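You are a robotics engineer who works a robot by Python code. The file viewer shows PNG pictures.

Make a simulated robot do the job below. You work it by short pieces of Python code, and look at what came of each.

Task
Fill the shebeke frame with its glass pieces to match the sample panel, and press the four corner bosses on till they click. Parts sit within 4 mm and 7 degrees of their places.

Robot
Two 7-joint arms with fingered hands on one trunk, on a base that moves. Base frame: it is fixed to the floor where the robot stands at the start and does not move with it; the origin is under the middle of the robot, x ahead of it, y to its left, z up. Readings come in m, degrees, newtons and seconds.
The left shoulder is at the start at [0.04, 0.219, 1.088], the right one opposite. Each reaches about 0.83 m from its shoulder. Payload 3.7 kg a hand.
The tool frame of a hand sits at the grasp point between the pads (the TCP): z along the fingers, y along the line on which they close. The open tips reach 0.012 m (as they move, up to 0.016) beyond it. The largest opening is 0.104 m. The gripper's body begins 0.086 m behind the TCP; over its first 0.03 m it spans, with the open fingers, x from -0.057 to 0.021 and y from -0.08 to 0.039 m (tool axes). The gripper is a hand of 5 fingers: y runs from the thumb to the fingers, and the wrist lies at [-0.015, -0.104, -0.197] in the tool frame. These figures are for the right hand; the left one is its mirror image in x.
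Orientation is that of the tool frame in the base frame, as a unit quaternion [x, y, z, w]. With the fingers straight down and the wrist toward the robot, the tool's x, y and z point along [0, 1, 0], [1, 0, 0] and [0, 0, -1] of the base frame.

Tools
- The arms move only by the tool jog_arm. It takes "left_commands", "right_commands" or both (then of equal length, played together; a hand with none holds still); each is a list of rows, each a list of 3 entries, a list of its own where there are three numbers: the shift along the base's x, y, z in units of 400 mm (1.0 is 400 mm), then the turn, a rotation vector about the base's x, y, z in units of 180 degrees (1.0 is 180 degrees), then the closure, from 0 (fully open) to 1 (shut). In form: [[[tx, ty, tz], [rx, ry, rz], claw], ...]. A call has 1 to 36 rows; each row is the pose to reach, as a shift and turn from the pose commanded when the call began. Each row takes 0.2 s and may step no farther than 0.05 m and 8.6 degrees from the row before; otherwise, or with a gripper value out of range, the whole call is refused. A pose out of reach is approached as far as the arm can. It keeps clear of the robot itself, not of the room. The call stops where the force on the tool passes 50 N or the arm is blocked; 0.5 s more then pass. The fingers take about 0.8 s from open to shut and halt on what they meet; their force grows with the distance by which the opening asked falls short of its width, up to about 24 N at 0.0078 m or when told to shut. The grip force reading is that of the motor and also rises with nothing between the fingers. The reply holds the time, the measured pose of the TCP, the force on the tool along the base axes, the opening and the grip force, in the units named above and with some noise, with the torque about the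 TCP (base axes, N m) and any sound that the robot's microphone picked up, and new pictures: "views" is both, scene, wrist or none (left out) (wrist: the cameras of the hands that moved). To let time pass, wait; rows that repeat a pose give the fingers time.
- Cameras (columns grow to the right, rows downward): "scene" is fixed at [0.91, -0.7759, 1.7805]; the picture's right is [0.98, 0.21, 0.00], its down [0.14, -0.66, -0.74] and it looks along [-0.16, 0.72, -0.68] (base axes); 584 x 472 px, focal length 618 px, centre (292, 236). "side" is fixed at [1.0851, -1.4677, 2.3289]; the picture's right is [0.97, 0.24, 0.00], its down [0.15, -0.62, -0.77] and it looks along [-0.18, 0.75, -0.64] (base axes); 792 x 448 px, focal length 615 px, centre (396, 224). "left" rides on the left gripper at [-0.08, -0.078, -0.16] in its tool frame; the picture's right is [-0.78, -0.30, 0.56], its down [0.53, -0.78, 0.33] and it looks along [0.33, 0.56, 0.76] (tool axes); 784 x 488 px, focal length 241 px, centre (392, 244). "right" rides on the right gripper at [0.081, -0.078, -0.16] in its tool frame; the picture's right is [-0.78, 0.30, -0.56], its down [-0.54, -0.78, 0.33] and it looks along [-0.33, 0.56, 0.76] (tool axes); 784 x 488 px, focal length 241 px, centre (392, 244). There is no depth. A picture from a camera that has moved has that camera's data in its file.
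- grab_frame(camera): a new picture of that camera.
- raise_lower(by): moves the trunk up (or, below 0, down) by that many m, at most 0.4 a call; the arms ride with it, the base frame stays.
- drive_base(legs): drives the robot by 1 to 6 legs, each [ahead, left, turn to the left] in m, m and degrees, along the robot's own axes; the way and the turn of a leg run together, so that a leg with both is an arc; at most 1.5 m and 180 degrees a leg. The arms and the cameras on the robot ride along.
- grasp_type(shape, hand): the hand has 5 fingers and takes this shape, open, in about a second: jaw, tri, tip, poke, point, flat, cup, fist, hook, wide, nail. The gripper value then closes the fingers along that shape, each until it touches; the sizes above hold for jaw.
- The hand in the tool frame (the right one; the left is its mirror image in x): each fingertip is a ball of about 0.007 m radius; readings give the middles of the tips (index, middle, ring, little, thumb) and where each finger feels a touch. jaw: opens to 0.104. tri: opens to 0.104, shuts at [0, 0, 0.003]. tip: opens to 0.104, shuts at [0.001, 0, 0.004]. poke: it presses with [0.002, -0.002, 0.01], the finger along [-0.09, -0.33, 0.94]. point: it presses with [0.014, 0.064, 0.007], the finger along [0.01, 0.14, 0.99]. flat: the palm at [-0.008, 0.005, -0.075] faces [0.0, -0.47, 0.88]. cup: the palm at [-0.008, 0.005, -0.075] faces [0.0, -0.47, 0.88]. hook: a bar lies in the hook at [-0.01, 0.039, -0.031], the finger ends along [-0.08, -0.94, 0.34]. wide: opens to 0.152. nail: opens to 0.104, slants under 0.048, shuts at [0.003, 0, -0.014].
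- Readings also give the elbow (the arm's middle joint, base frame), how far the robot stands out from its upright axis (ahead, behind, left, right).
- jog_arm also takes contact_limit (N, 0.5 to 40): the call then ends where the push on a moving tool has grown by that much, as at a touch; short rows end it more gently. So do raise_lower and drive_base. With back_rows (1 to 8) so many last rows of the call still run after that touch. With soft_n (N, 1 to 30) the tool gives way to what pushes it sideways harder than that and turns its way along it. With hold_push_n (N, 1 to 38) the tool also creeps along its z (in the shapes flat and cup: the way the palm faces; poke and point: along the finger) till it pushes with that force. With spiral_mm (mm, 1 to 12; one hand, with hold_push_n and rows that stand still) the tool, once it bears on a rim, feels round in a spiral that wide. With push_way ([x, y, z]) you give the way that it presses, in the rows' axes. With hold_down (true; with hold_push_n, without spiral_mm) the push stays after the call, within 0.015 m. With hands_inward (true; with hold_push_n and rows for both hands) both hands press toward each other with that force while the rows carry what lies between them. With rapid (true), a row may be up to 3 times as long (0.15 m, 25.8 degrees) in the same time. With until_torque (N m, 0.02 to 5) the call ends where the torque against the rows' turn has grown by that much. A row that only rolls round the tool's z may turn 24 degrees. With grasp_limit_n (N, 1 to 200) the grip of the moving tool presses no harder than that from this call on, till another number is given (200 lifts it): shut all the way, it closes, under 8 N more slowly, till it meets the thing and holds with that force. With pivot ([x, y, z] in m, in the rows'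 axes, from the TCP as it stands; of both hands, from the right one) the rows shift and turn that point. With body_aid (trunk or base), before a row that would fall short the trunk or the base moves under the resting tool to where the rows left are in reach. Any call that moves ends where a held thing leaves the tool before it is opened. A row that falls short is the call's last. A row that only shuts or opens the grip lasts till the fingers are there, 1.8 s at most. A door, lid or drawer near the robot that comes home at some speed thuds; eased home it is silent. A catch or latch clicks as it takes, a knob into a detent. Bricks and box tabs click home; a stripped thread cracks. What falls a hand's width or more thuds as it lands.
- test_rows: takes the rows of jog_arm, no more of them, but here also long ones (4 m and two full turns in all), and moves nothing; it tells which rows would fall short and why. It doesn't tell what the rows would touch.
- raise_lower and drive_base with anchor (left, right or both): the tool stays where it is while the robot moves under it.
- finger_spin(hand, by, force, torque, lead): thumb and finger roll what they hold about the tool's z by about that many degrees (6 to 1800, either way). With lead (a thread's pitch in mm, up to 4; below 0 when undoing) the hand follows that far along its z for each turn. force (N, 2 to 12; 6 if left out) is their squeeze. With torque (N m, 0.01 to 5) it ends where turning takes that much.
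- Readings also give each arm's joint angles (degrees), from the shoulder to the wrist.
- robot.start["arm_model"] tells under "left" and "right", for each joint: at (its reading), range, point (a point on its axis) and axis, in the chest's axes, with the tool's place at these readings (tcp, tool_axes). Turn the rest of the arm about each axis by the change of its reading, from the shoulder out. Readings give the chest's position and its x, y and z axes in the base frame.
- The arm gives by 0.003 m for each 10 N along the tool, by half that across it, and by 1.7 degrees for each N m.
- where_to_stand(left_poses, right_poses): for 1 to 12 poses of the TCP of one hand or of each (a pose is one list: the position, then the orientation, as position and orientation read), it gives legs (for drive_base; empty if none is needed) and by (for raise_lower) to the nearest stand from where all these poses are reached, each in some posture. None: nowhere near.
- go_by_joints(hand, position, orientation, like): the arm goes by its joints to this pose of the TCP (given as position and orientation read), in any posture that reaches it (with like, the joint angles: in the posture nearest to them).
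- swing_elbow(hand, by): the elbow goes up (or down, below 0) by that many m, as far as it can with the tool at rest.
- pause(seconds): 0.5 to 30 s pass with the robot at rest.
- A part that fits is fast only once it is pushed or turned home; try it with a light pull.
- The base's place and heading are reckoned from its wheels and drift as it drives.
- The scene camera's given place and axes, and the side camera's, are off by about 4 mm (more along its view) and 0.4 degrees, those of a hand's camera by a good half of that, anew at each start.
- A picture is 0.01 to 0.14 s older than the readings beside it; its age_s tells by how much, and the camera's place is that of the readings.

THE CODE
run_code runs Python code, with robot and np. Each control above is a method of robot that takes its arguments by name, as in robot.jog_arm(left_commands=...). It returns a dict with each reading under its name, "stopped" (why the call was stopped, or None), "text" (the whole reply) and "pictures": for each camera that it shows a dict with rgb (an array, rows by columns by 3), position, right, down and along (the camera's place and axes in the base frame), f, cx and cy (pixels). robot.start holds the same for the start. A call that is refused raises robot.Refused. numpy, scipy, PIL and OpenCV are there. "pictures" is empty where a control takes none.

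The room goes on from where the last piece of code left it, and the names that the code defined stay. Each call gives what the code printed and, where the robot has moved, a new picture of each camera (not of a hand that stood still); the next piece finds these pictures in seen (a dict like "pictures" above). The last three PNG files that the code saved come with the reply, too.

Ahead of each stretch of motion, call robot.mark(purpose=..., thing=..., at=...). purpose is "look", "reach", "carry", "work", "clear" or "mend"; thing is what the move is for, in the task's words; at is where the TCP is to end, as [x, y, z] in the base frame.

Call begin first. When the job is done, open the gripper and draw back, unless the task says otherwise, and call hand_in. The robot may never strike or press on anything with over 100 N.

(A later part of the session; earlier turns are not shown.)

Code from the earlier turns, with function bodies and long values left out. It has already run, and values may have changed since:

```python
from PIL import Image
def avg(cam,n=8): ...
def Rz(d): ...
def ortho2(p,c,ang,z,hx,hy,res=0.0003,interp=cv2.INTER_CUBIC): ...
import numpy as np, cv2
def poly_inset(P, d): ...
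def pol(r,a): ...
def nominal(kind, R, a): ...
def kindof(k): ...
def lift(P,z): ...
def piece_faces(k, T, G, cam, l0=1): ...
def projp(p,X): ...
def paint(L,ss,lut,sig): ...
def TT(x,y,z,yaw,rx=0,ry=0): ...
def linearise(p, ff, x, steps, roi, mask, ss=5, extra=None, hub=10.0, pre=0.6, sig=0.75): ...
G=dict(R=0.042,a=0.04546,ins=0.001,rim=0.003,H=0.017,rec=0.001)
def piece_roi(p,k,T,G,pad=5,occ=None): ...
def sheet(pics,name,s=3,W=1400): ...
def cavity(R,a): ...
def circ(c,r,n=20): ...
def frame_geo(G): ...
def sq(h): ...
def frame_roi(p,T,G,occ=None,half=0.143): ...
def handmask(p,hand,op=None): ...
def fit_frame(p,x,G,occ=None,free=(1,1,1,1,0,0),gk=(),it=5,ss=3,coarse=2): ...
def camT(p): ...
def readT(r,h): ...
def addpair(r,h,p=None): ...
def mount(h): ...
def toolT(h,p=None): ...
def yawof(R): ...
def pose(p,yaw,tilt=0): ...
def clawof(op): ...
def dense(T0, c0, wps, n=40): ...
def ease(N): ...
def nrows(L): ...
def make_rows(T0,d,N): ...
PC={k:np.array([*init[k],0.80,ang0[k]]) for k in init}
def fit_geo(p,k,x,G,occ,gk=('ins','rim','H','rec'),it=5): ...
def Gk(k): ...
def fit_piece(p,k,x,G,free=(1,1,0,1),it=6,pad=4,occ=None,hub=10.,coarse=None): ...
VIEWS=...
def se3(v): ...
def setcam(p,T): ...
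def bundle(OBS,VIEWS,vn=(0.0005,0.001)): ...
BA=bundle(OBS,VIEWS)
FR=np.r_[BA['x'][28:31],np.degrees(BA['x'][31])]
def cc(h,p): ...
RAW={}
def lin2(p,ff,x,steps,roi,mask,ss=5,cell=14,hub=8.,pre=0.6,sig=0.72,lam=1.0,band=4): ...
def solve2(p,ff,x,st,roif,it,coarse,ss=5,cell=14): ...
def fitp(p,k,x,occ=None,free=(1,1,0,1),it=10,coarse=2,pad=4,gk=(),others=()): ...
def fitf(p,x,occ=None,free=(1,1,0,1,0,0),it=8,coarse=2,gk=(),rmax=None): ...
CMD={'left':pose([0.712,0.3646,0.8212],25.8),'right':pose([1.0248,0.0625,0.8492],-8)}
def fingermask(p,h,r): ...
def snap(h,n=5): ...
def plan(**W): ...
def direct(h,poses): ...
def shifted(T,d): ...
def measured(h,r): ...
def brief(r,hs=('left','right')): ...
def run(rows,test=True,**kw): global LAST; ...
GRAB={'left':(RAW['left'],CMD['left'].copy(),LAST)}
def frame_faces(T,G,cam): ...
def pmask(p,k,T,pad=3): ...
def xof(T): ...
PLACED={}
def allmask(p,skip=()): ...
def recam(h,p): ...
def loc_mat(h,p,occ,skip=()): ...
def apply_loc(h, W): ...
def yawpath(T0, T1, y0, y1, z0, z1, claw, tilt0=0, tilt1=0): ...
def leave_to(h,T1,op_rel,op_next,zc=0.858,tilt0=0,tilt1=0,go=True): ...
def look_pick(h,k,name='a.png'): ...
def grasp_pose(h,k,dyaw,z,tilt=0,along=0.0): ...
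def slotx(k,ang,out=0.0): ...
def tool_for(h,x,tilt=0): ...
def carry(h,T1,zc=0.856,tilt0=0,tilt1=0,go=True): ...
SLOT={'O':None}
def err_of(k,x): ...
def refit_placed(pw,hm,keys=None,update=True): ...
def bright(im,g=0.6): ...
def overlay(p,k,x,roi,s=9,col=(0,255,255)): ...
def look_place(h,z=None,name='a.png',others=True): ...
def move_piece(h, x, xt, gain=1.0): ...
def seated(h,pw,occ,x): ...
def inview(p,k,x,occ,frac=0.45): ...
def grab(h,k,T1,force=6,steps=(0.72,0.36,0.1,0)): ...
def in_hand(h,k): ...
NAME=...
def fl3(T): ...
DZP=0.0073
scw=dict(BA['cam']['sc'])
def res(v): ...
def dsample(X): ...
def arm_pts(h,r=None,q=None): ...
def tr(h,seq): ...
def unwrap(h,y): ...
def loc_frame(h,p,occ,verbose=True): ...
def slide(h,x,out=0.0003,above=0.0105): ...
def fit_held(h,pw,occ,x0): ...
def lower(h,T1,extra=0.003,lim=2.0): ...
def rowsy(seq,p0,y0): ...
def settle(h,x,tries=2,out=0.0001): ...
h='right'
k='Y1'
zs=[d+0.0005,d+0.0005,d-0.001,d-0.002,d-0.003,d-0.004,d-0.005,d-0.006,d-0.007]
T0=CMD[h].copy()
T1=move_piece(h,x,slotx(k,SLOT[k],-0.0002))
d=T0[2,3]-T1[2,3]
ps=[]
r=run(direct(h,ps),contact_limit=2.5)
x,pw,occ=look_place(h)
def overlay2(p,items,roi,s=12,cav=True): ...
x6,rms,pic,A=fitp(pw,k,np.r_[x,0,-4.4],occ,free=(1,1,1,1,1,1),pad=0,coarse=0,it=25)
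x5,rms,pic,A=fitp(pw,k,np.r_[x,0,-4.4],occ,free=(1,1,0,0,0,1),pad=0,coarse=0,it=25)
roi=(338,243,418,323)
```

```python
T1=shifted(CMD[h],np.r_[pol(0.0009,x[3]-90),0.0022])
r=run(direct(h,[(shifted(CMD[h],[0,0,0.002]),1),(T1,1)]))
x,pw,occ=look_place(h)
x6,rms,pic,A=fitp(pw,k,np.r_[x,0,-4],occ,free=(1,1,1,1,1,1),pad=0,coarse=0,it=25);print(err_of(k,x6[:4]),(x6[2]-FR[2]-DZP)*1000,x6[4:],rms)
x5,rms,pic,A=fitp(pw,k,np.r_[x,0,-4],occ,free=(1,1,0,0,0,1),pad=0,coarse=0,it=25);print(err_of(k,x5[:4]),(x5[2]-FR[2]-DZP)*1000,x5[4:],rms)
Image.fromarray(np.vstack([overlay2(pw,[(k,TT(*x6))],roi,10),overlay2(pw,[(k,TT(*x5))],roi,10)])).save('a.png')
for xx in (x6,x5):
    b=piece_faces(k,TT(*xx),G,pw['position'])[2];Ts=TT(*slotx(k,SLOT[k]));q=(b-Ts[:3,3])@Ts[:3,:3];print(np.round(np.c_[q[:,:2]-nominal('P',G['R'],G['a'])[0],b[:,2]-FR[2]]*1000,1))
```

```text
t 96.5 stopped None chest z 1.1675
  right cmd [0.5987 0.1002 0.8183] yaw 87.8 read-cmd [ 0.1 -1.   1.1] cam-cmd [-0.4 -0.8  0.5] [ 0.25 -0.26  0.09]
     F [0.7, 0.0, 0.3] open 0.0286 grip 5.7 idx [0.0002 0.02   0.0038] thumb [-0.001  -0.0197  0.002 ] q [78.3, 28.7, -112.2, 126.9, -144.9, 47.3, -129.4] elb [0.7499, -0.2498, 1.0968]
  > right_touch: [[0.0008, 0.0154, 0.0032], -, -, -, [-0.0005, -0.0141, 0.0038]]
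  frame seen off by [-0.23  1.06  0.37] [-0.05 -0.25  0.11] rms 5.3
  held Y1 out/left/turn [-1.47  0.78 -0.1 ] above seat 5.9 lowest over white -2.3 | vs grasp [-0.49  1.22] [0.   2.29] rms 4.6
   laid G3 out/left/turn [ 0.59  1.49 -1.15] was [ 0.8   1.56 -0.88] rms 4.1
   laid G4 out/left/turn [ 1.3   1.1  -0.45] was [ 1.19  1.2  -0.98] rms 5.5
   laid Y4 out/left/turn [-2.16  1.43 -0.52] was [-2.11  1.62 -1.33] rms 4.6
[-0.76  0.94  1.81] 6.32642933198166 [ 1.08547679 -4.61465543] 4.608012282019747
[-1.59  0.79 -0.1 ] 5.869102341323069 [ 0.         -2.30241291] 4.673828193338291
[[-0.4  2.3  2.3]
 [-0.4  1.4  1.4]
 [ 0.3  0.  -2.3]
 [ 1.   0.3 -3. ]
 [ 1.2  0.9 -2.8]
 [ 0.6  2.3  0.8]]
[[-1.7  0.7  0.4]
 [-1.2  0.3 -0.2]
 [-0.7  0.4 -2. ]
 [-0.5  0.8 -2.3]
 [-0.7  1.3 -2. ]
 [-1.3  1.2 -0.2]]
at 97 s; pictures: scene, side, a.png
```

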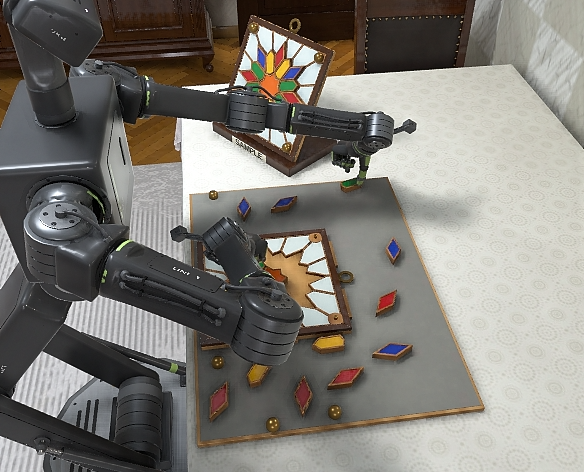

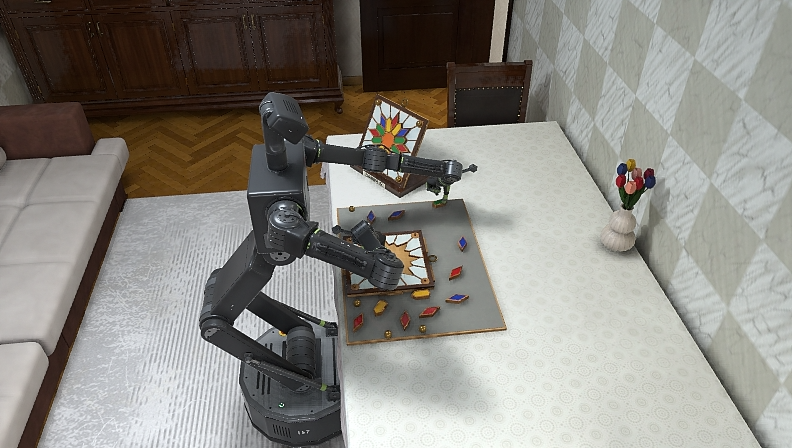

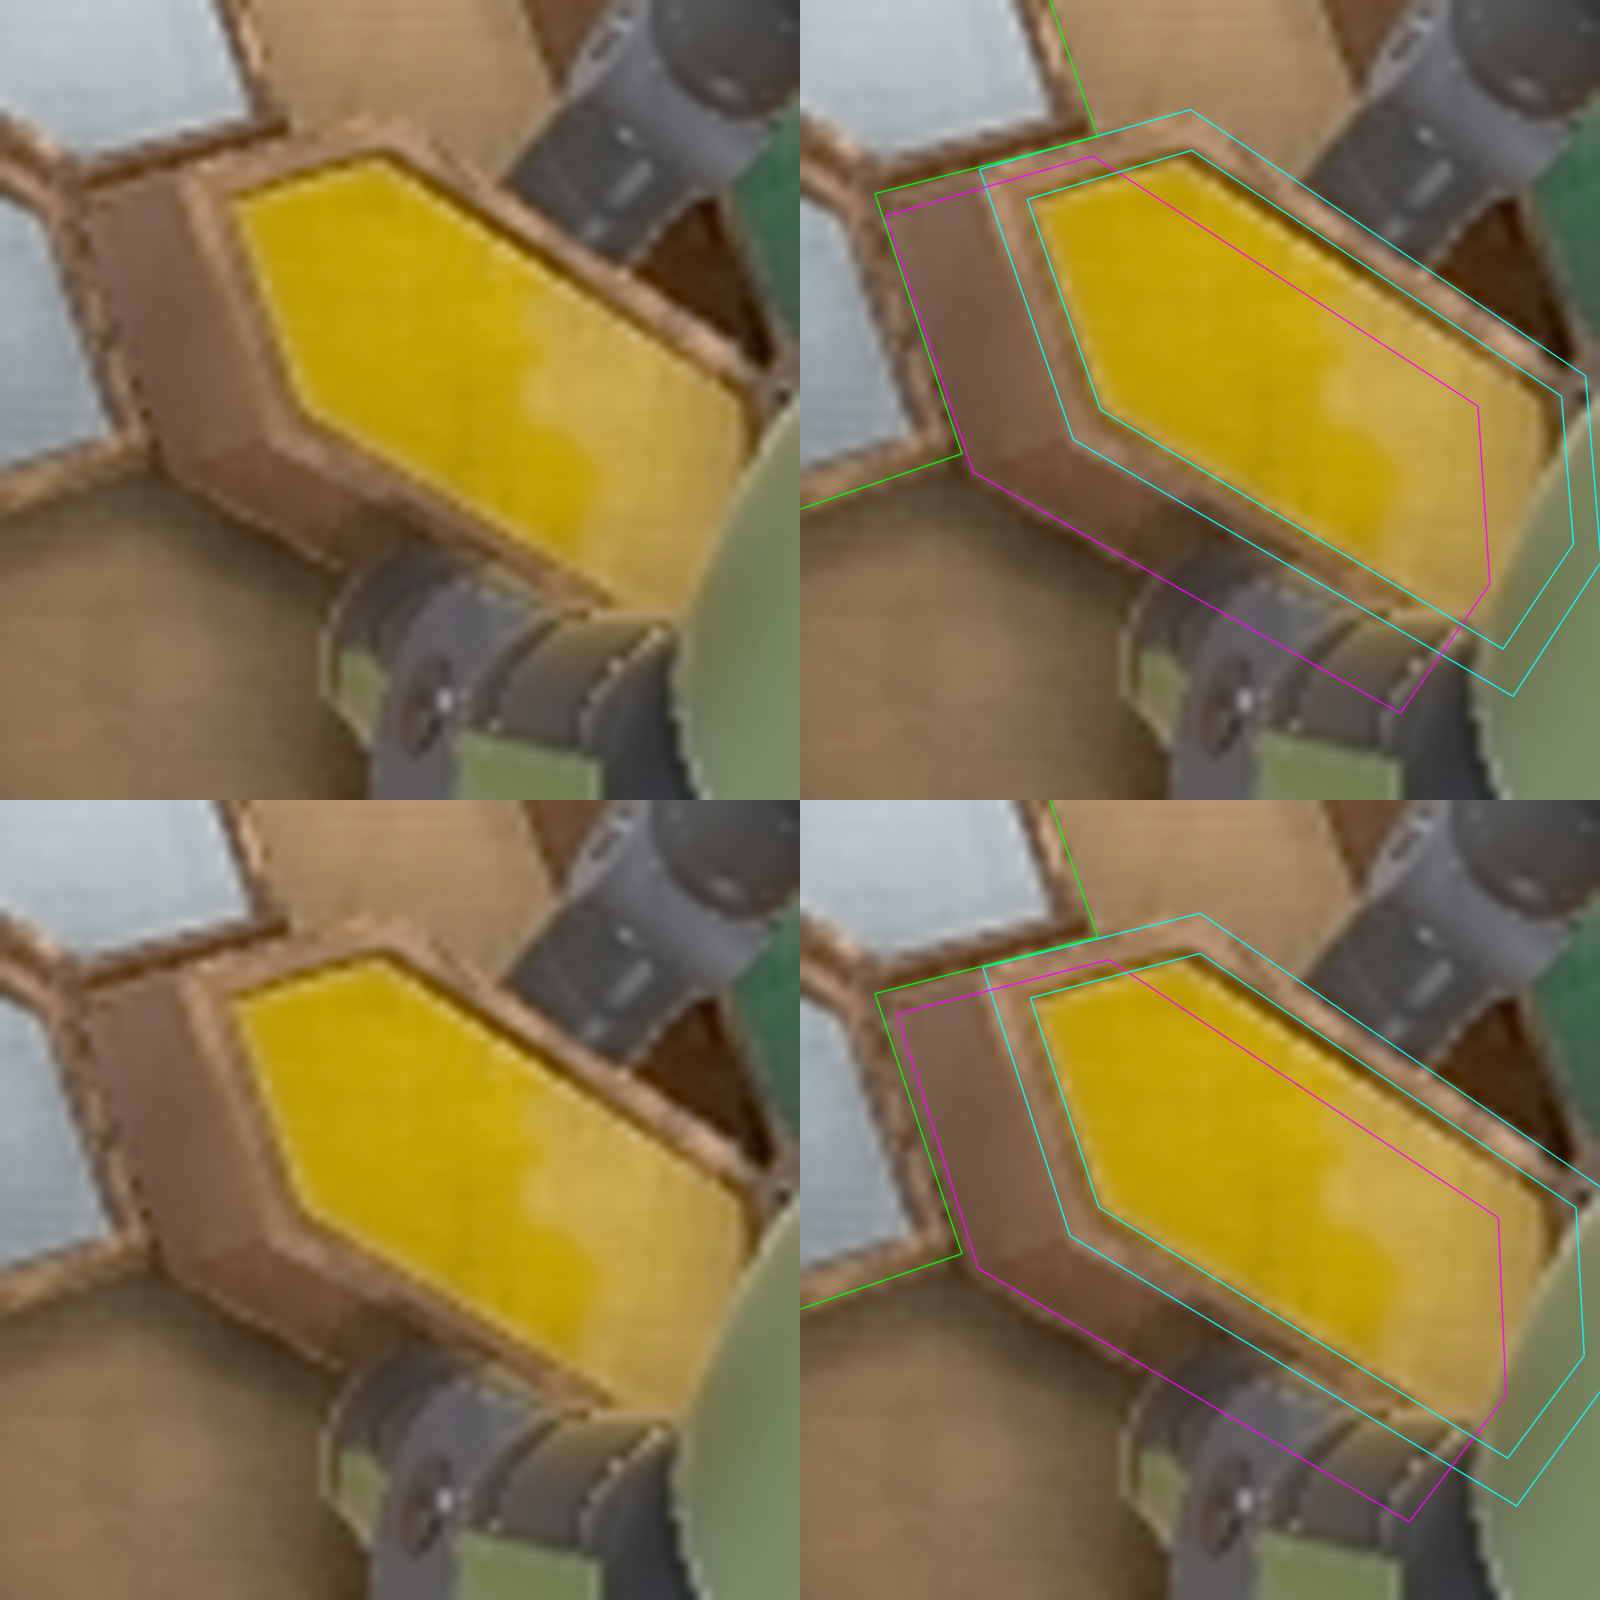

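```python
xm=np.r_[(x6[:2]+x5[:2])/2,x[2],(x6[3]+x5[3])/2];print(err_of(k,xm))
xt=slotx(k,SLOT[k],-0.0009);xt[:2]+=pol(0.0004,xt[3]-90)
r=lower(h,move_piece(h,xm,xt),lim=2.5)
x,pw,occ=look_place(h);xs=seated(h,pw,occ,x)
```

```text
[-1.18  0.87  0.85]
t 97.9 stopped stopped in row 4 (right hand): the force on the tool changed by as much as was asked; the commanded pose now lies on the row's line, as far along as the tool got chest z 1.1675
  right cmd [0.5995 0.1018 0.8183] yaw 87.1 read-cmd [-0.2  0.3  0.3] cam-cmd [ 0.2 -0.3 -0.3] [ 0.02  0.09 -0.04]
     F [0.0, 1.1, 0.0] open 0.0287 grip 6.1 idx [-0.0001  0.0195  0.002 ] thumb [-0.001  -0.0197  0.002 ] q [77.7, 28.2, -111.8, 126.6, -145.4, 48.1, -128.5] elb [0.747, -0.2487, 1.0912]
  > right_touch: [[-0.0002, 0.0155, 0.0034], -, -, -, [-0.001, -0.0155, 0.0017]]
  > stopped in row 4 (right hand): the force on the tool changed by as much as was asked; the commanded pose now lies on the row's line, as far along as the tool got
  frame seen off by [-0.1  -2.13  1.73] [-0.03 -0.22  0.12] rms 5.2
  held Y1 out/left/turn [-2.03 -1.84 -0.92] above seat 4.5 lowest over white -3.5 | vs grasp [0.31 0.51] [0.   2.04] rms 4.9
   laid G3 out/left/turn [ 0.7   1.55 -1.11] was [ 0.59  1.49 -1.15] rms 4.7
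   laid G4 out/left/turn [ 1.15  1.22 -0.87] was [ 1.3   1.1  -0.45] rms 5.2
   laid Y4 out/left/turn [-1.93  1.54 -0.78] was [-2.16  1.43 -0.52] rms 4.7
  as seated [-4.08 -4.11 -1.78] rms 5.3
at 98 s; pictures: scene, side, a.png
```

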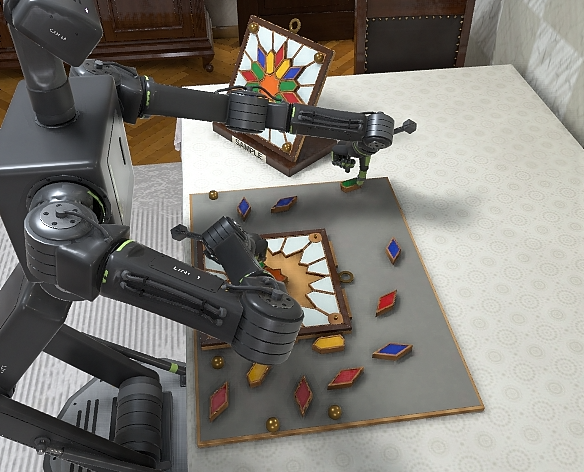

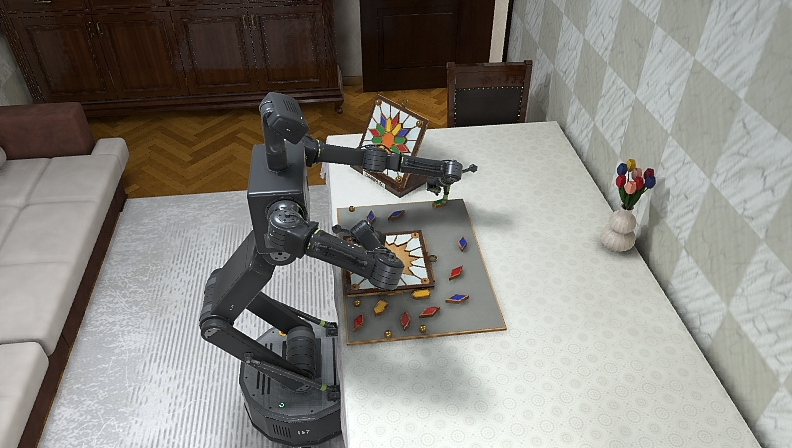

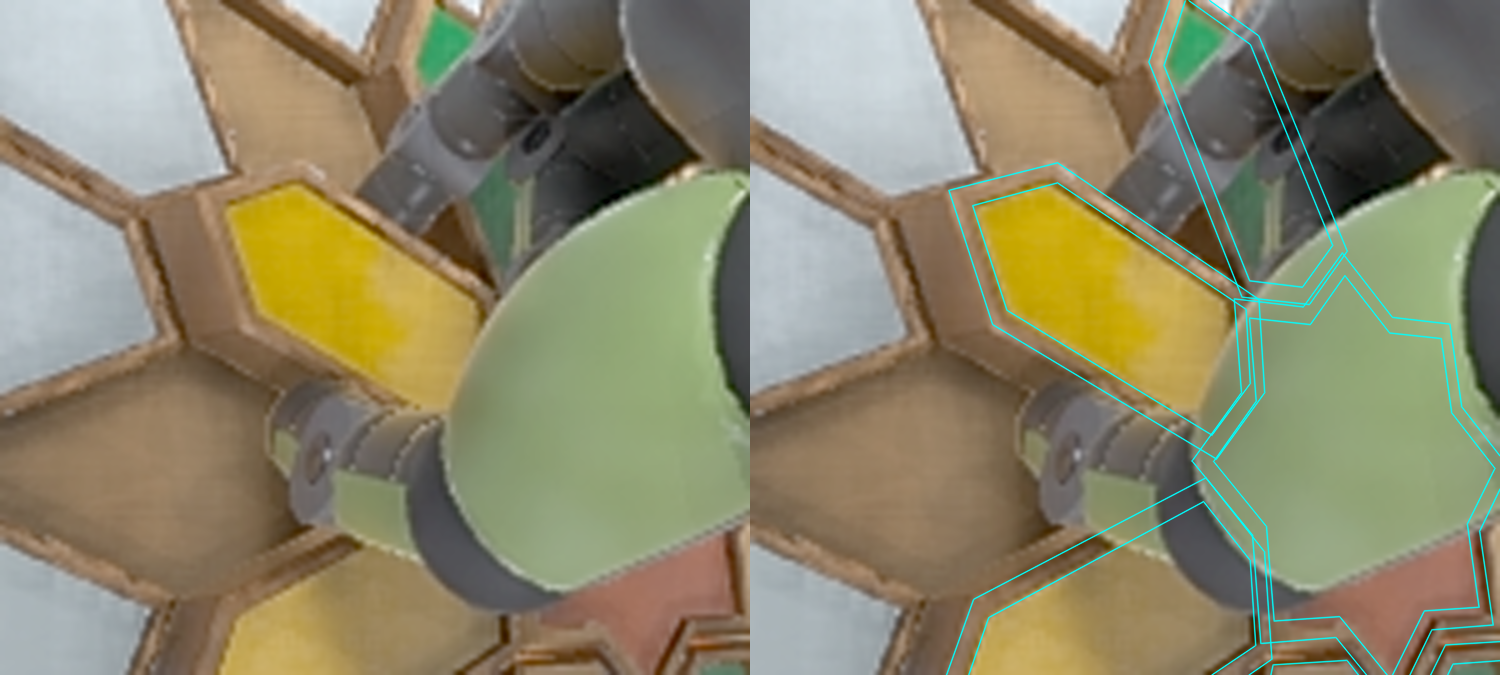

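```python
Tb=CMD[h].copy()
r=run(direct(h,[(Tb,1)]*5),test=False,hold_push_n=3,hold_down=True)
print(r['right_ft_torque'],[l for l in r['text'].split('\n') if 'mean' in l])
CMD[h]=shifted(Tb,[0,0,CMD[h][2,3]-Tb[2,3]])
x,pw,occ=look_place(h)
x6,rms,pic,A=fitp(pw,k,np.r_[x,0,-2],occ,free=(1,1,1,1,1,1),pad=0,coarse=0,it=25);print(err_of(k,x6[:4]),(x6[2]-FR[2]-DZP)*1000,x6[4:],rms)
Image.fromarray(overlay2(pw,[(k,TT(*x6))],(330,215,450,355),7)).save('a.png')
```

```text
t 99.2 stopped None chest z 1.1675
  right cmd [0.5989 0.1008 0.8176] yaw 87.1 read-cmd [-0.2  0.4 -0.8] cam-cmd [ 0.2 -0.4  0.8] [ 0.02  0.11 -0.08]
     F [0.8, -0.5, 1.1] open 0.027 grip 5.8 idx [0.0004 0.0191 0.0025] thumb [-0.0003 -0.0216  0.0029] q [77.6, 28.3, -111.9, 126.6, -145.5, 48.0, -128.6] elb [0.7449, -0.2493, 1.0891]
  > right_touch: [[-0.0004, 0.0147, 0.0032], -, -, -, [-0.0001, -0.015, 0.003]]
[0.02, 0.03, 0.01] ['left_mean force: [0.07, 0.12, -0.04]', 'right_mean force: [0.63, -1.09, 2.32]']
  frame seen off by [0.02 0.73 2.06] [ 0.01 -0.28  0.13] rms 5.2
  held Y1 out/left/turn [-1.11 -0.37 -0.93] above seat 3.4 lowest over white -5.9 | vs grasp [-0.63 -0.15] [0.   4.49] rms 5.4
   laid G3 out/left/turn [ 0.74  1.64 -0.91] was [ 0.7   1.55 -1.11] rms 4.9
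   laid G4 out/left/turn [ 1.24  1.05 -1.06] was [ 1.15  1.22 -0.87] rms 4.6
   laid Y4 out/left/turn [-1.84  1.66 -1.15] was [-1.93  1.54 -0.78] rms 5.0
[-1.03 -1.3   2.18] 2.409174594260572 [-4.52708319 -8.91132228] 4.938499512625405
at 99 s; pictures: scene, side, a.png
```

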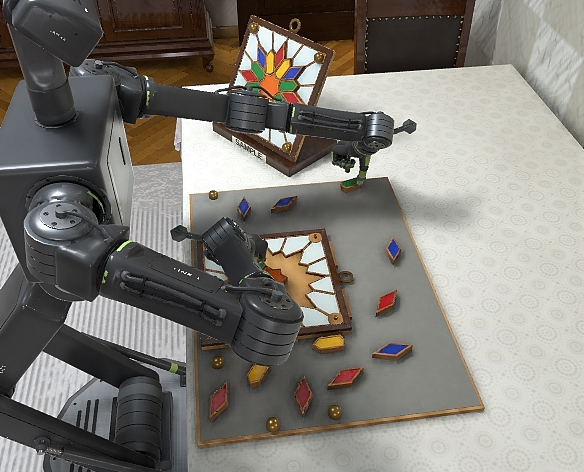

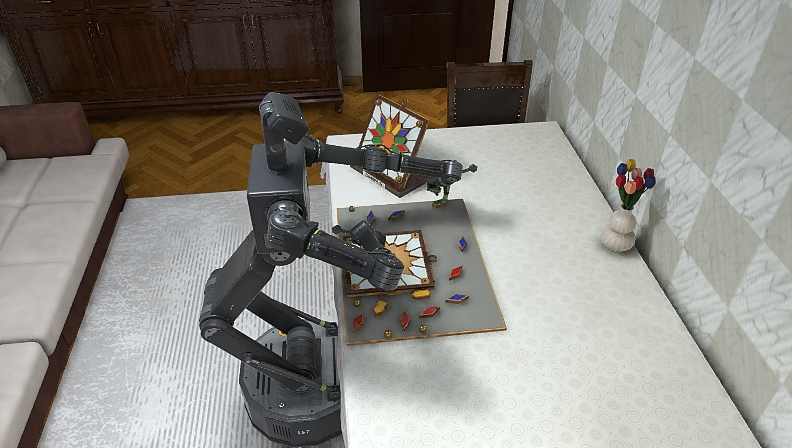

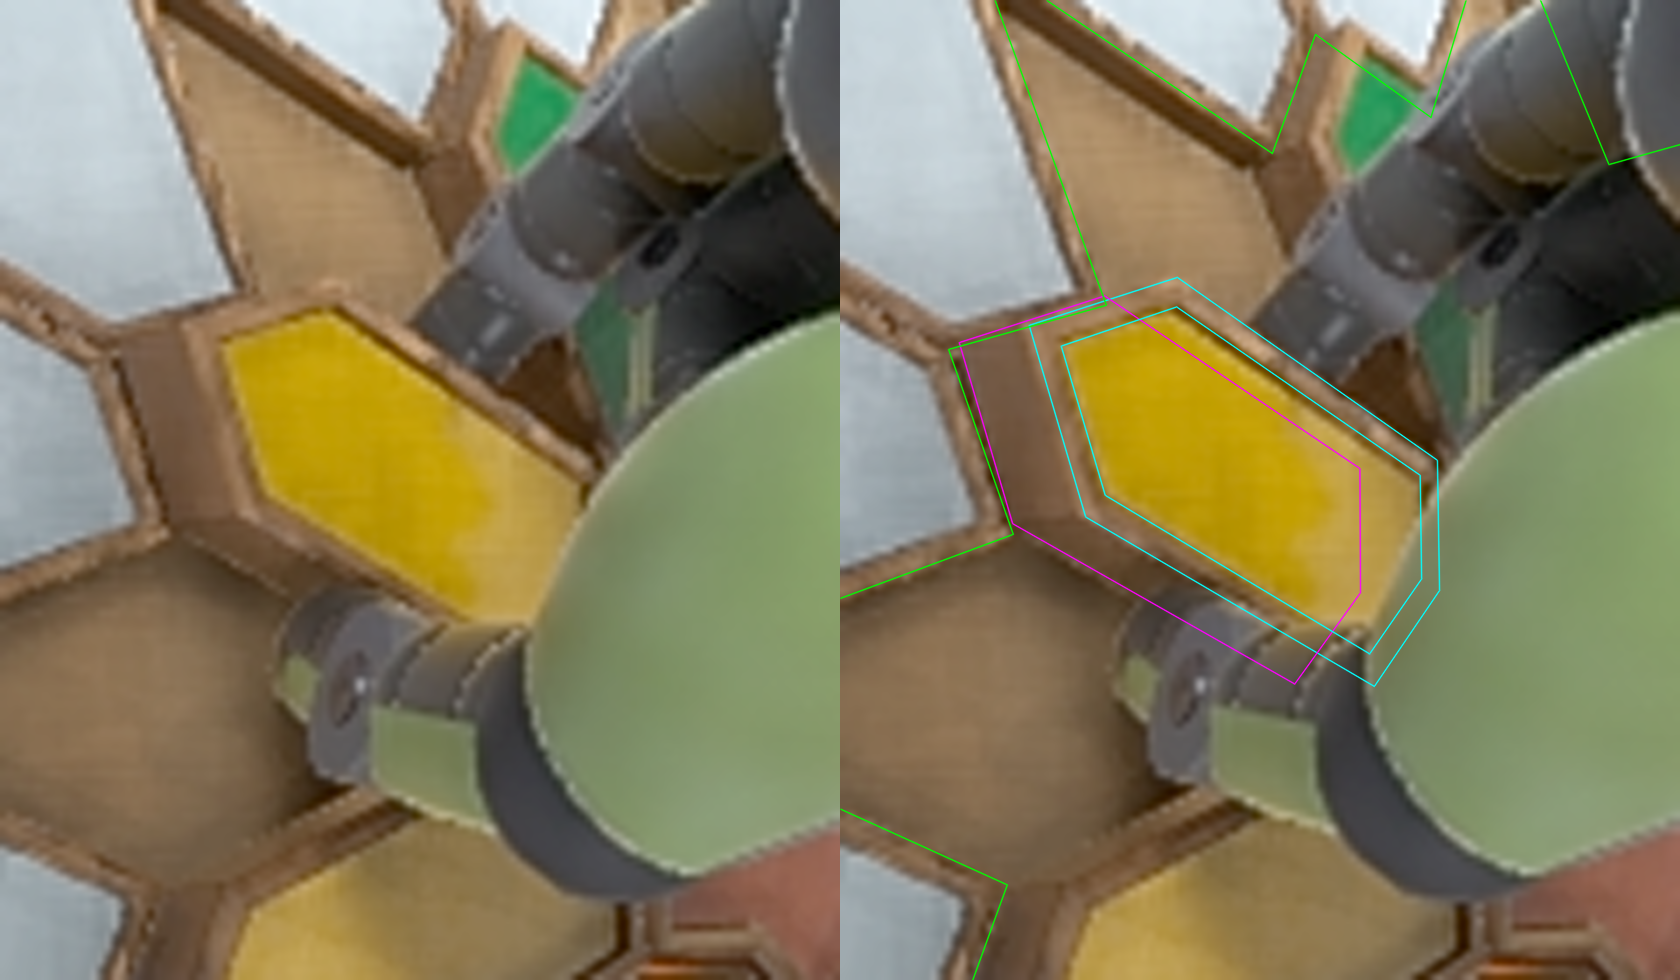

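```python
T0=CMD[h].copy();dl=np.r_[pol(0.0014,x[3]+90)+pol(-0.0002,x[3]),0]
T1=T0.copy();T1[:3,:3]=Rz(0.4)@T0[:3,:3]
zs=[0.004,0.004,0.002,0.0005,-0.001,-0.002,-0.003,-0.004,-0.005,-0.006]
r=run(direct(h,[(shifted(T0,[0,0,0.0035]),1),(shifted(T1,dl+[0,0,0.0045]),1)]))
Tb=CMD[h].copy()
r=run(direct(h,[(shifted(Tb,[0,0,-z]),1) for z in [0.002,0.004,0.0055,0.0065,0.0075,0.0085,0.0095,0.0105]]),contact_limit=2.5)
if r['stopped']: CMD[h]=shifted(Tb,[0,0,CMD[h][2,3]-Tb[2,3]])
x,pw,occ=look_place(h);xs=seated(h,pw,occ,x)
```

```text
t 99.8 stopped None chest z 1.1675
  right cmd [0.5989 0.1002 0.82  ] yaw 87.4 read-cmd [-0.2  0.3  2.7] cam-cmd [ 0.9 -0.4  1.2] [0.1  0.02 0.14]
     F [-0.3, -0.1, -0.3] open 0.0267 grip 6.0 idx [-0.0008  0.0205  0.0024] thumb [-0.001  -0.0204  0.0034] q [78.5, 28.6, -111.9, 126.8, -144.3, 47.5, -129.3] elb [0.7485, -0.2525, 1.0976]
  > right_touch: [[0.0001, 0.0152, 0.0037], -, -, -, [-0.0001, -0.0155, 0.0028]]
t 101.9 stopped stopped in row 8 (right hand): the force on the tool changed by as much as was asked; the commanded pose now lies on the row's line, as far along as the tool got chest z 1.1675
  right cmd [0.5993 0.0998 0.8142] yaw 87.6 read-cmd [ 0.7  0.8 -0.7] cam-cmd [-0.7 -0.8  0.7] [-0.05  0.01 -0.01]
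     F [1.0, 0.3, 1.1] open 0.026 grip 5.7 idx [0.0004 0.0203 0.0038] thumb [-0.001  -0.0204  0.0034] q [77.4, 28.5, -112.2, 126.1, -145.5, 47.2, -129.3] elb [0.7499, -0.2499, 1.0911]
  > right_touch: [[-0.0002, 0.016, 0.0038], -, -, -, [0.0002, -0.0138, 0.0029]]
  > stopped in row 8 (right hand): the force on the tool changed by as much as was asked; the commanded pose now lies on the row's line, as far along as the tool got
  frame seen off by [-0.17 -0.48  1.94] [-0.13 -0.17 -0.1 ] rms 5.2
  held Y1 out/left/turn [-0.83 -0.53 -0.41] above seat 0.3 lowest over white -8.0 | vs grasp [-1.23  1.1 ] [ 0.   -2.21] rms 6.1
   laid G3 out/left/turn [ 0.78  1.5  -0.82] was [ 0.74  1.64 -0.91] rms 4.9
   laid G4 out/left/turn [ 1.19  1.03 -0.74] was [ 1.24  1.05 -1.06] rms 4.4
   laid Y4 out/left/turn [-2.05  1.68 -1.6 ] was [-1.84  1.66 -1.15] rms 4.7
  as seated [-0.49 -0.58  0.47] rms 6.0
at 102 s; pictures: scene, right, side, a.png
```

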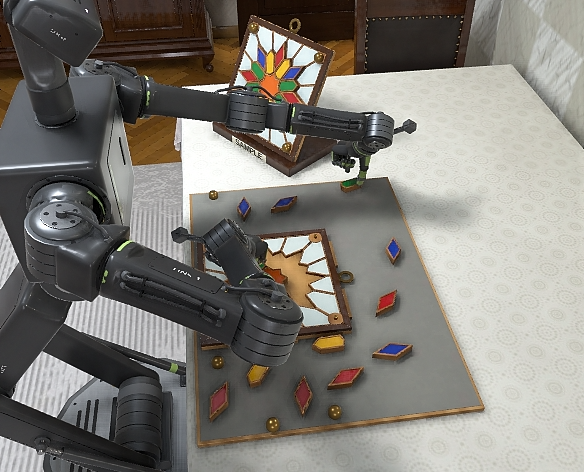

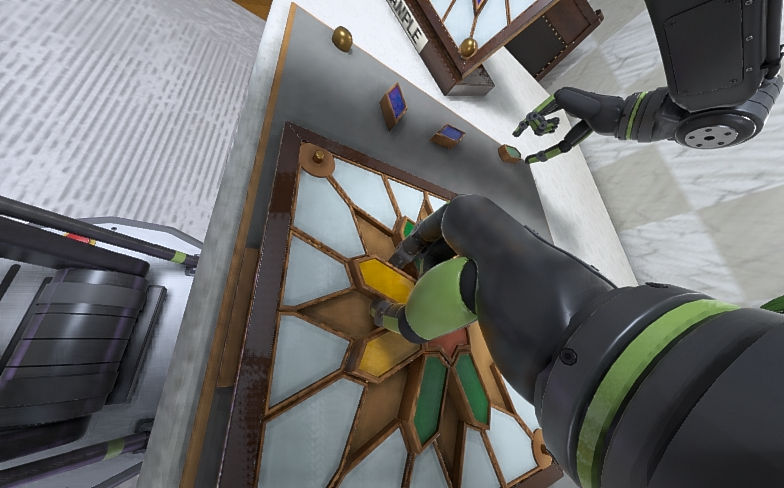

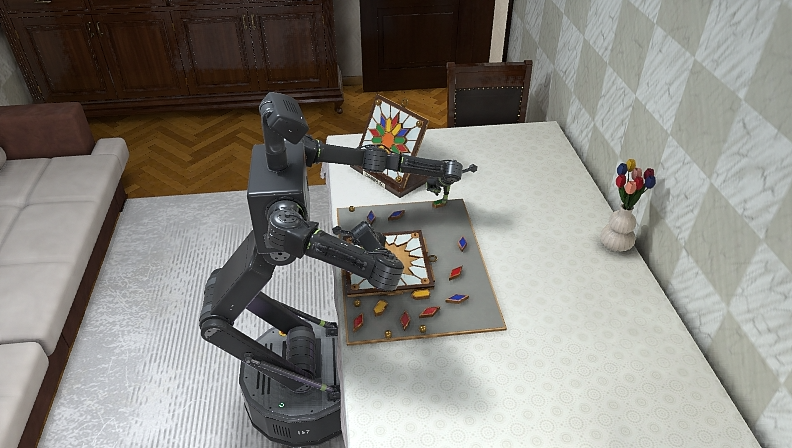

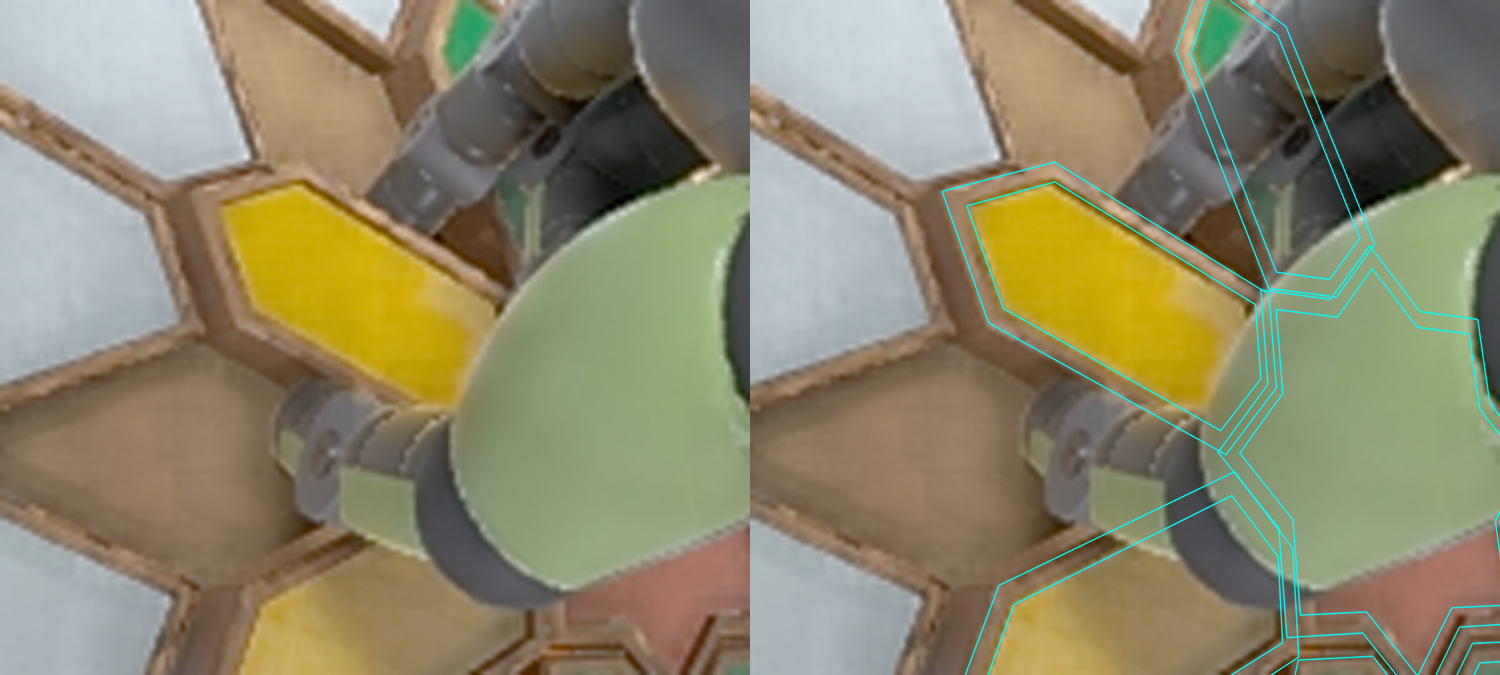

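```python
DZP=0.0081;G['dep']=0.0062
xs=seated(h,pw,occ,x);PLACED['Y1']=xs
for j in PLACED: PLACED[j][2]=FR[2]+DZP
refit_placed(pw,occ|pmask(pw,'Y1',TT(*xs),2),keys=['G3','G4','Y4'])
T1=pose([*PC['Y3'][:2],0.829],PC['Y3'][3]+90)
robot.mark(purpose='clear',thing=NAME['Y'],at=fl3(T1))
r=leave_to('right',T1,0.035,0.044)
if r: look_pick('right','Y3','b.png')
```

```text
as seated [-0.3  -0.17  0.63] rms 6.0
   laid G3 out/left/turn [ 0.66  0.76 -0.79] was [ 0.78  1.5  -0.82] rms 5.1
   laid G4 out/left/turn [ 0.72  0.35 -0.61] was [ 1.19  1.03 -0.74] rms 5.8
NOT RUN: right hand would fall short: row 8, 9, 10, 11, 12, 13, 14, 15, 16, 17, 18 (row 8: joint 4 at its end (1 is at the shoulder); short by 0.005 m and 2.0 degrees; the last pose is in reach with the trunk moved by 0.05 m; with body_aid the robot looks for a place from which the rows are in reach)
right fingertips at the last pose, as now bent (base frame): [[0.716, -0.129, 0.826], [0.691, -0.132, 0.888], [0.687, -0.149, 0.895], [0.683, -0.16, 0.9], [0.677, -0.121, 0.827]]
at 102 s; pictures: scene, side
```

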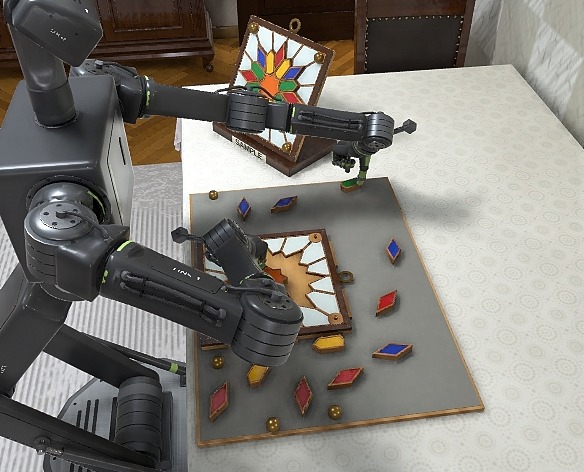

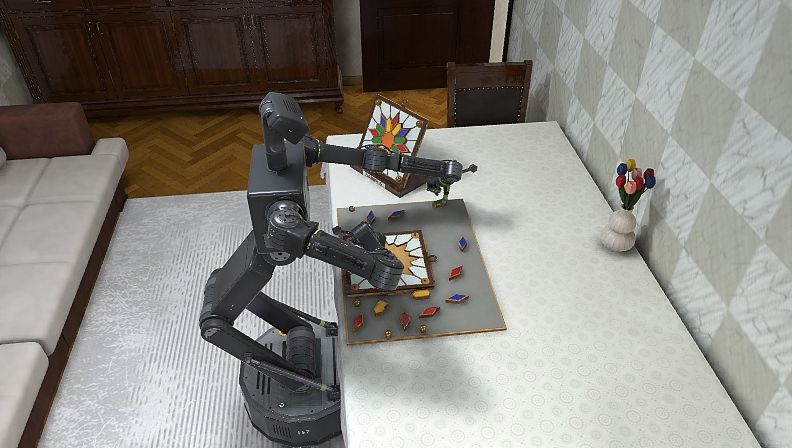

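```python
a=cv2.resize(bright(RAW['right']['rgb'][70:190,480:640],0.7),None,fx=6,fy=6,interpolation=cv2.INTER_CUBIC)
scn=avg('scene',6)[0];scn.update({k_:scw[k_] for k_ in('position','right','down','along')})
b=cv2.resize(bright(scn['rgb'][100:220,300:430],0.7),None,fx=6,fy=6,interpolation=cv2.INTER_CUBIC)
Image.fromarray(np.hstack([a,b])).save('a.png')
y=PC['Y2'];P_=poly_inset(nominal('P',G['R'],G['a'])[0],G['ins']);Xw=lift(P_,0)@TT(*y)[:3,:3].T+y[:3]
print(np.round((Xw-FR[:3])@Rz(FR[3])*1000,1))
h='right';y0=unwrap(h,yawof(CMD[h][:3,:3]));p0=CMD[h][:3,3];s2=slotx('Y2',22.5);s3=slotx('Y3',-22.5);y3=PC['Y3']
seq=[([*p0[:2],0.858],y0),([*y[:2],0.858],113.5),([*y[:2],0.803],113.5),([*y[:2],0.858],113.5),([*(y[:2]+s2[:2])/2,0.858],33),([*s2[:2],0.858],-47),([*s2[:2],0.812],-47)]
print(robot.test_rows(right_commands=rowsy(seq,p0,y0))['text'])
raw,Tc,rr_=GRAB['left']
Image.fromarray(np.hstack([ortho2(dict(BA['cam'][v],rgb=VIEWS[v][0]['rgb']),y[:2],FR[3],0.804,0.06,0.05,0.0002) for v in ('sc','r0','l0')])).save('b.png')
```

```text
[[  64.5 -178.3   -1.8]
 [  79.9 -192.6   -1.8]
 [ 125.3 -191.    -1.8]
 [ 131.  -175.9   -1.8]
 [ 124.3 -161.3   -1.8]
 [  78.8 -162.9   -1.8]]
right hand would fall short: row 2, 3, 4, 5 (row 2: joint 3, 7 at its end (1 is at the shoulder); short by 0.143 m and 15.0 degrees; another posture of the arm reaches the last pose; with body_aid the robot looks for a place from which the rows are in reach)
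right fingertips at the last pose, as now bent (base frame): [[0.719, 0.125, 0.809], [0.697, 0.137, 0.871], [0.684, 0.126, 0.878], [0.675, 0.119, 0.883], [0.692, 0.155, 0.81]]
at 102 s; pictures: scene, side, a.png, b.png
```

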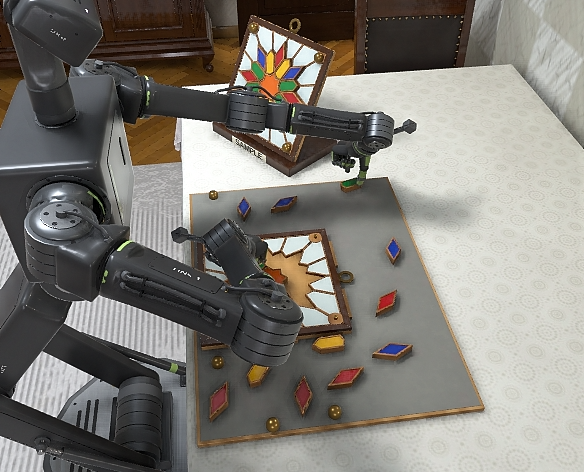

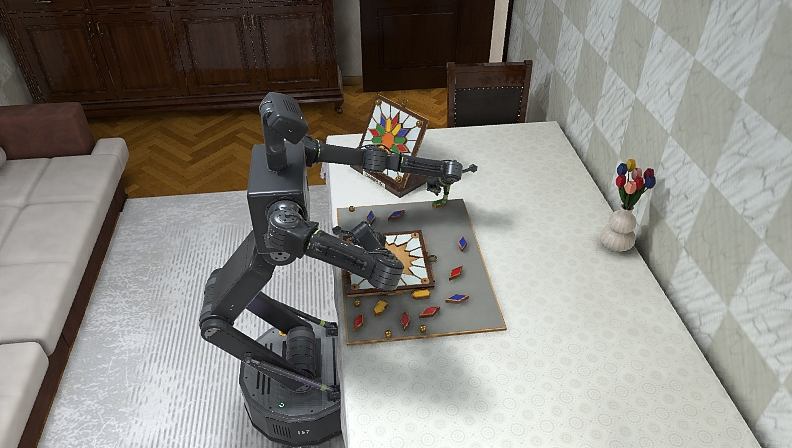

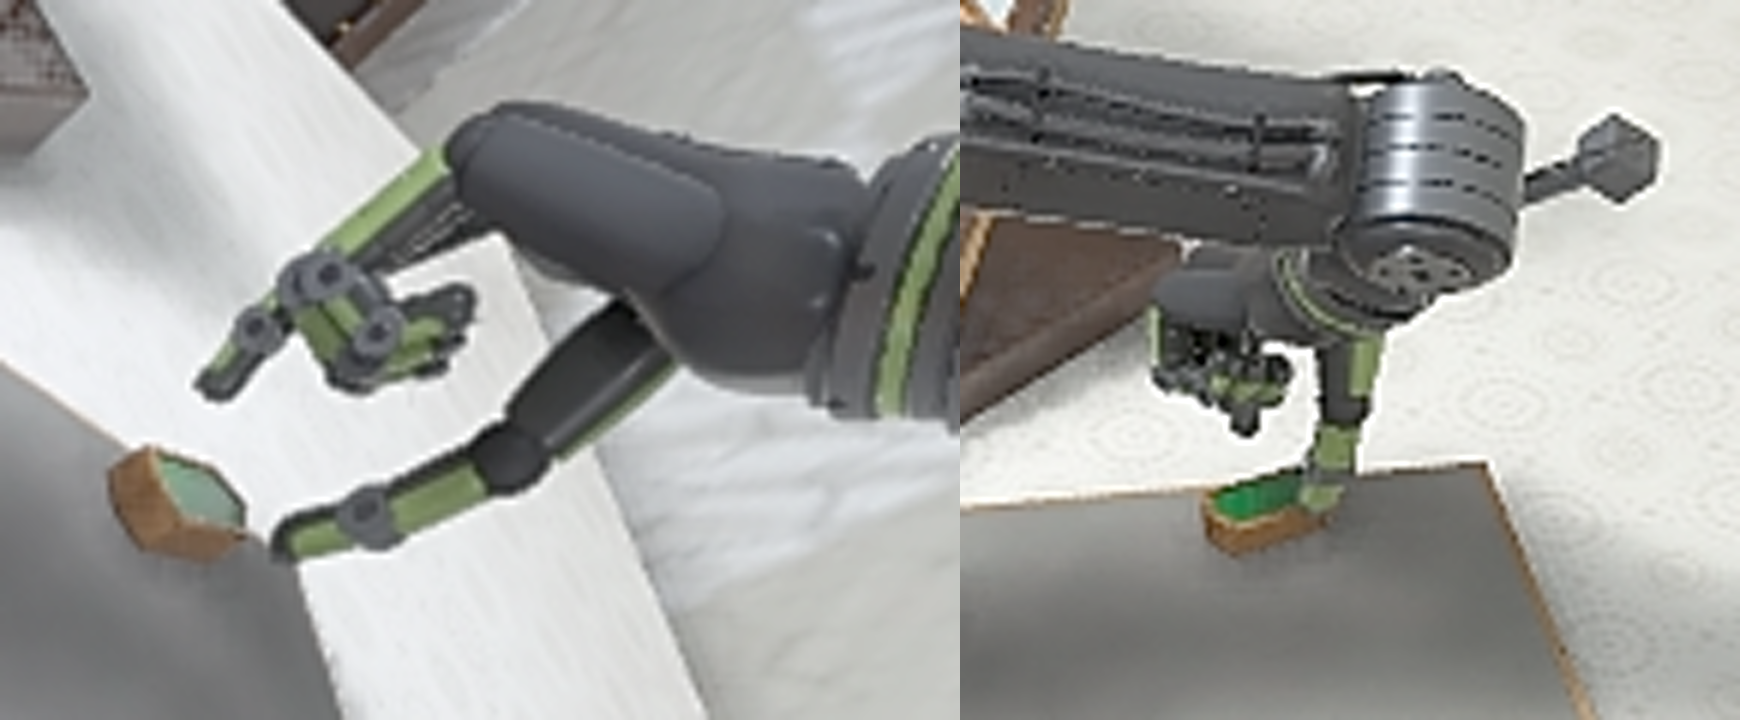

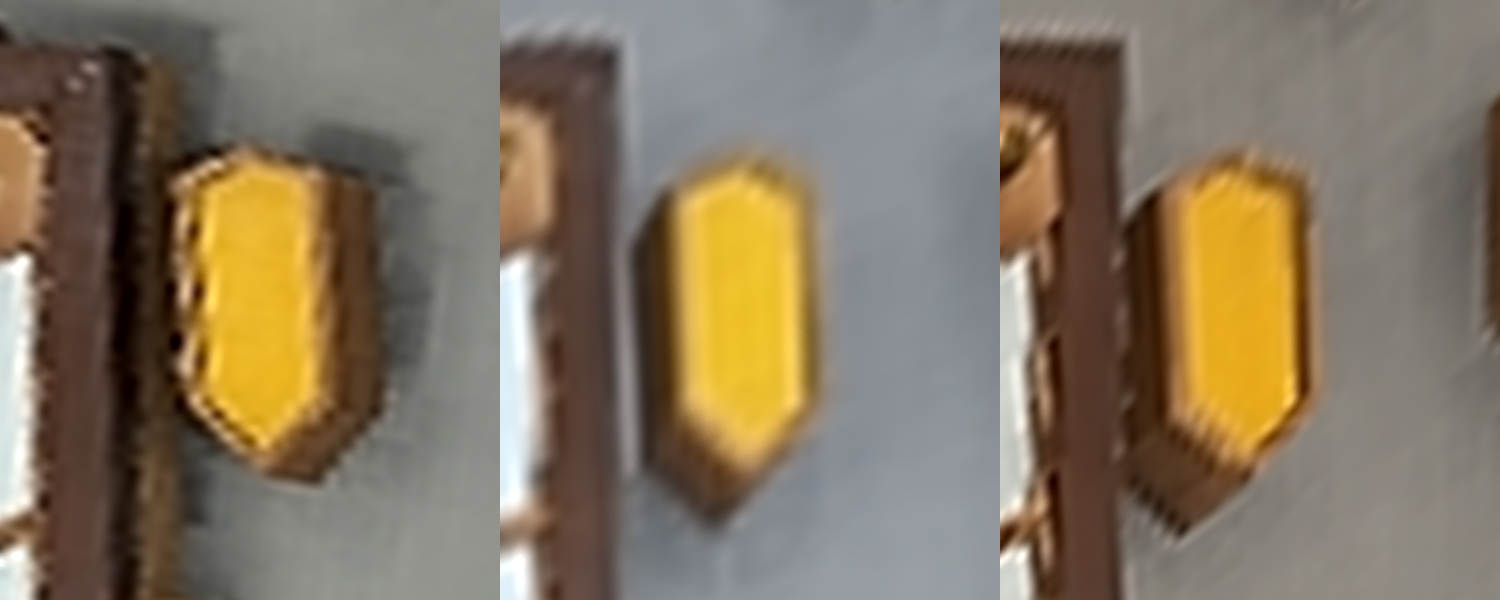

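```python
seq=[([*p0[:2],0.858],y0),([*(p0[:2]+y[:2])/2,0.858],10),([*y[:2],0.858],-66.5),([*y[:2],0.803],-66.5),([*y[:2],0.858],-66.5),([*(y[:2]+s3[:2])/2,0.858],11),([*s3[:2],0.858],88),([*s3[:2],0.812],88)]
t=robot.test_rows(right_commands=rowsy(seq,p0,y0))['text'];print(t)
if t.startswith('every'):
    T1=pose([*(y[:2]+pol(0.004,y[3]+90)),0.829],y[3]+90)
    robot.mark(purpose='clear',thing=NAME['Y'],at=fl3(T1))
    r=leave_to('right',T1,0.035,0.046)
    if r: look_pick('right','Y2','b.png')
```

```text
every row is in reach
right fingertips at the last pose, as now bent (base frame): [[0.723, 0.115, 0.809], [0.73, 0.092, 0.871], [0.747, 0.09, 0.878], [0.759, 0.089, 0.883], [0.721, 0.075, 0.81]]
t 108.1 stopped None chest z 1.1701
  right cmd [ 0.8171 -0.0354  0.829 ] yaw -67.3 read-cmd [-0.4 -1.  -0.4] cam-cmd [-0.5 -0.8 -0.6] [-0.27  0.25  0.04]
     F [0.3, 0.0, -0.9] open 0.0448 grip 0.0 idx [0.0003 0.0306 0.0037] thumb [-0.0002 -0.031   0.003 ] q [89.1, 21.8, -115.7, 94.2, -104.6, 99.4, -17.8] elb [0.7528, -0.2092, 1.1488]
  by ['R1', 'B2', 'R2'] hand is off by [ 0.33 -2.58 -1.92] [-0.03  0.02  0.28] res 0.16
   Y2 [ 8.156000e-01 -3.200000e-02  8.028000e-01 -1.562555e+02] moved [ 0.  -0.3] 1.1 rms 4.2
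at 108 s; pictures: scene, right, side, b.png
```

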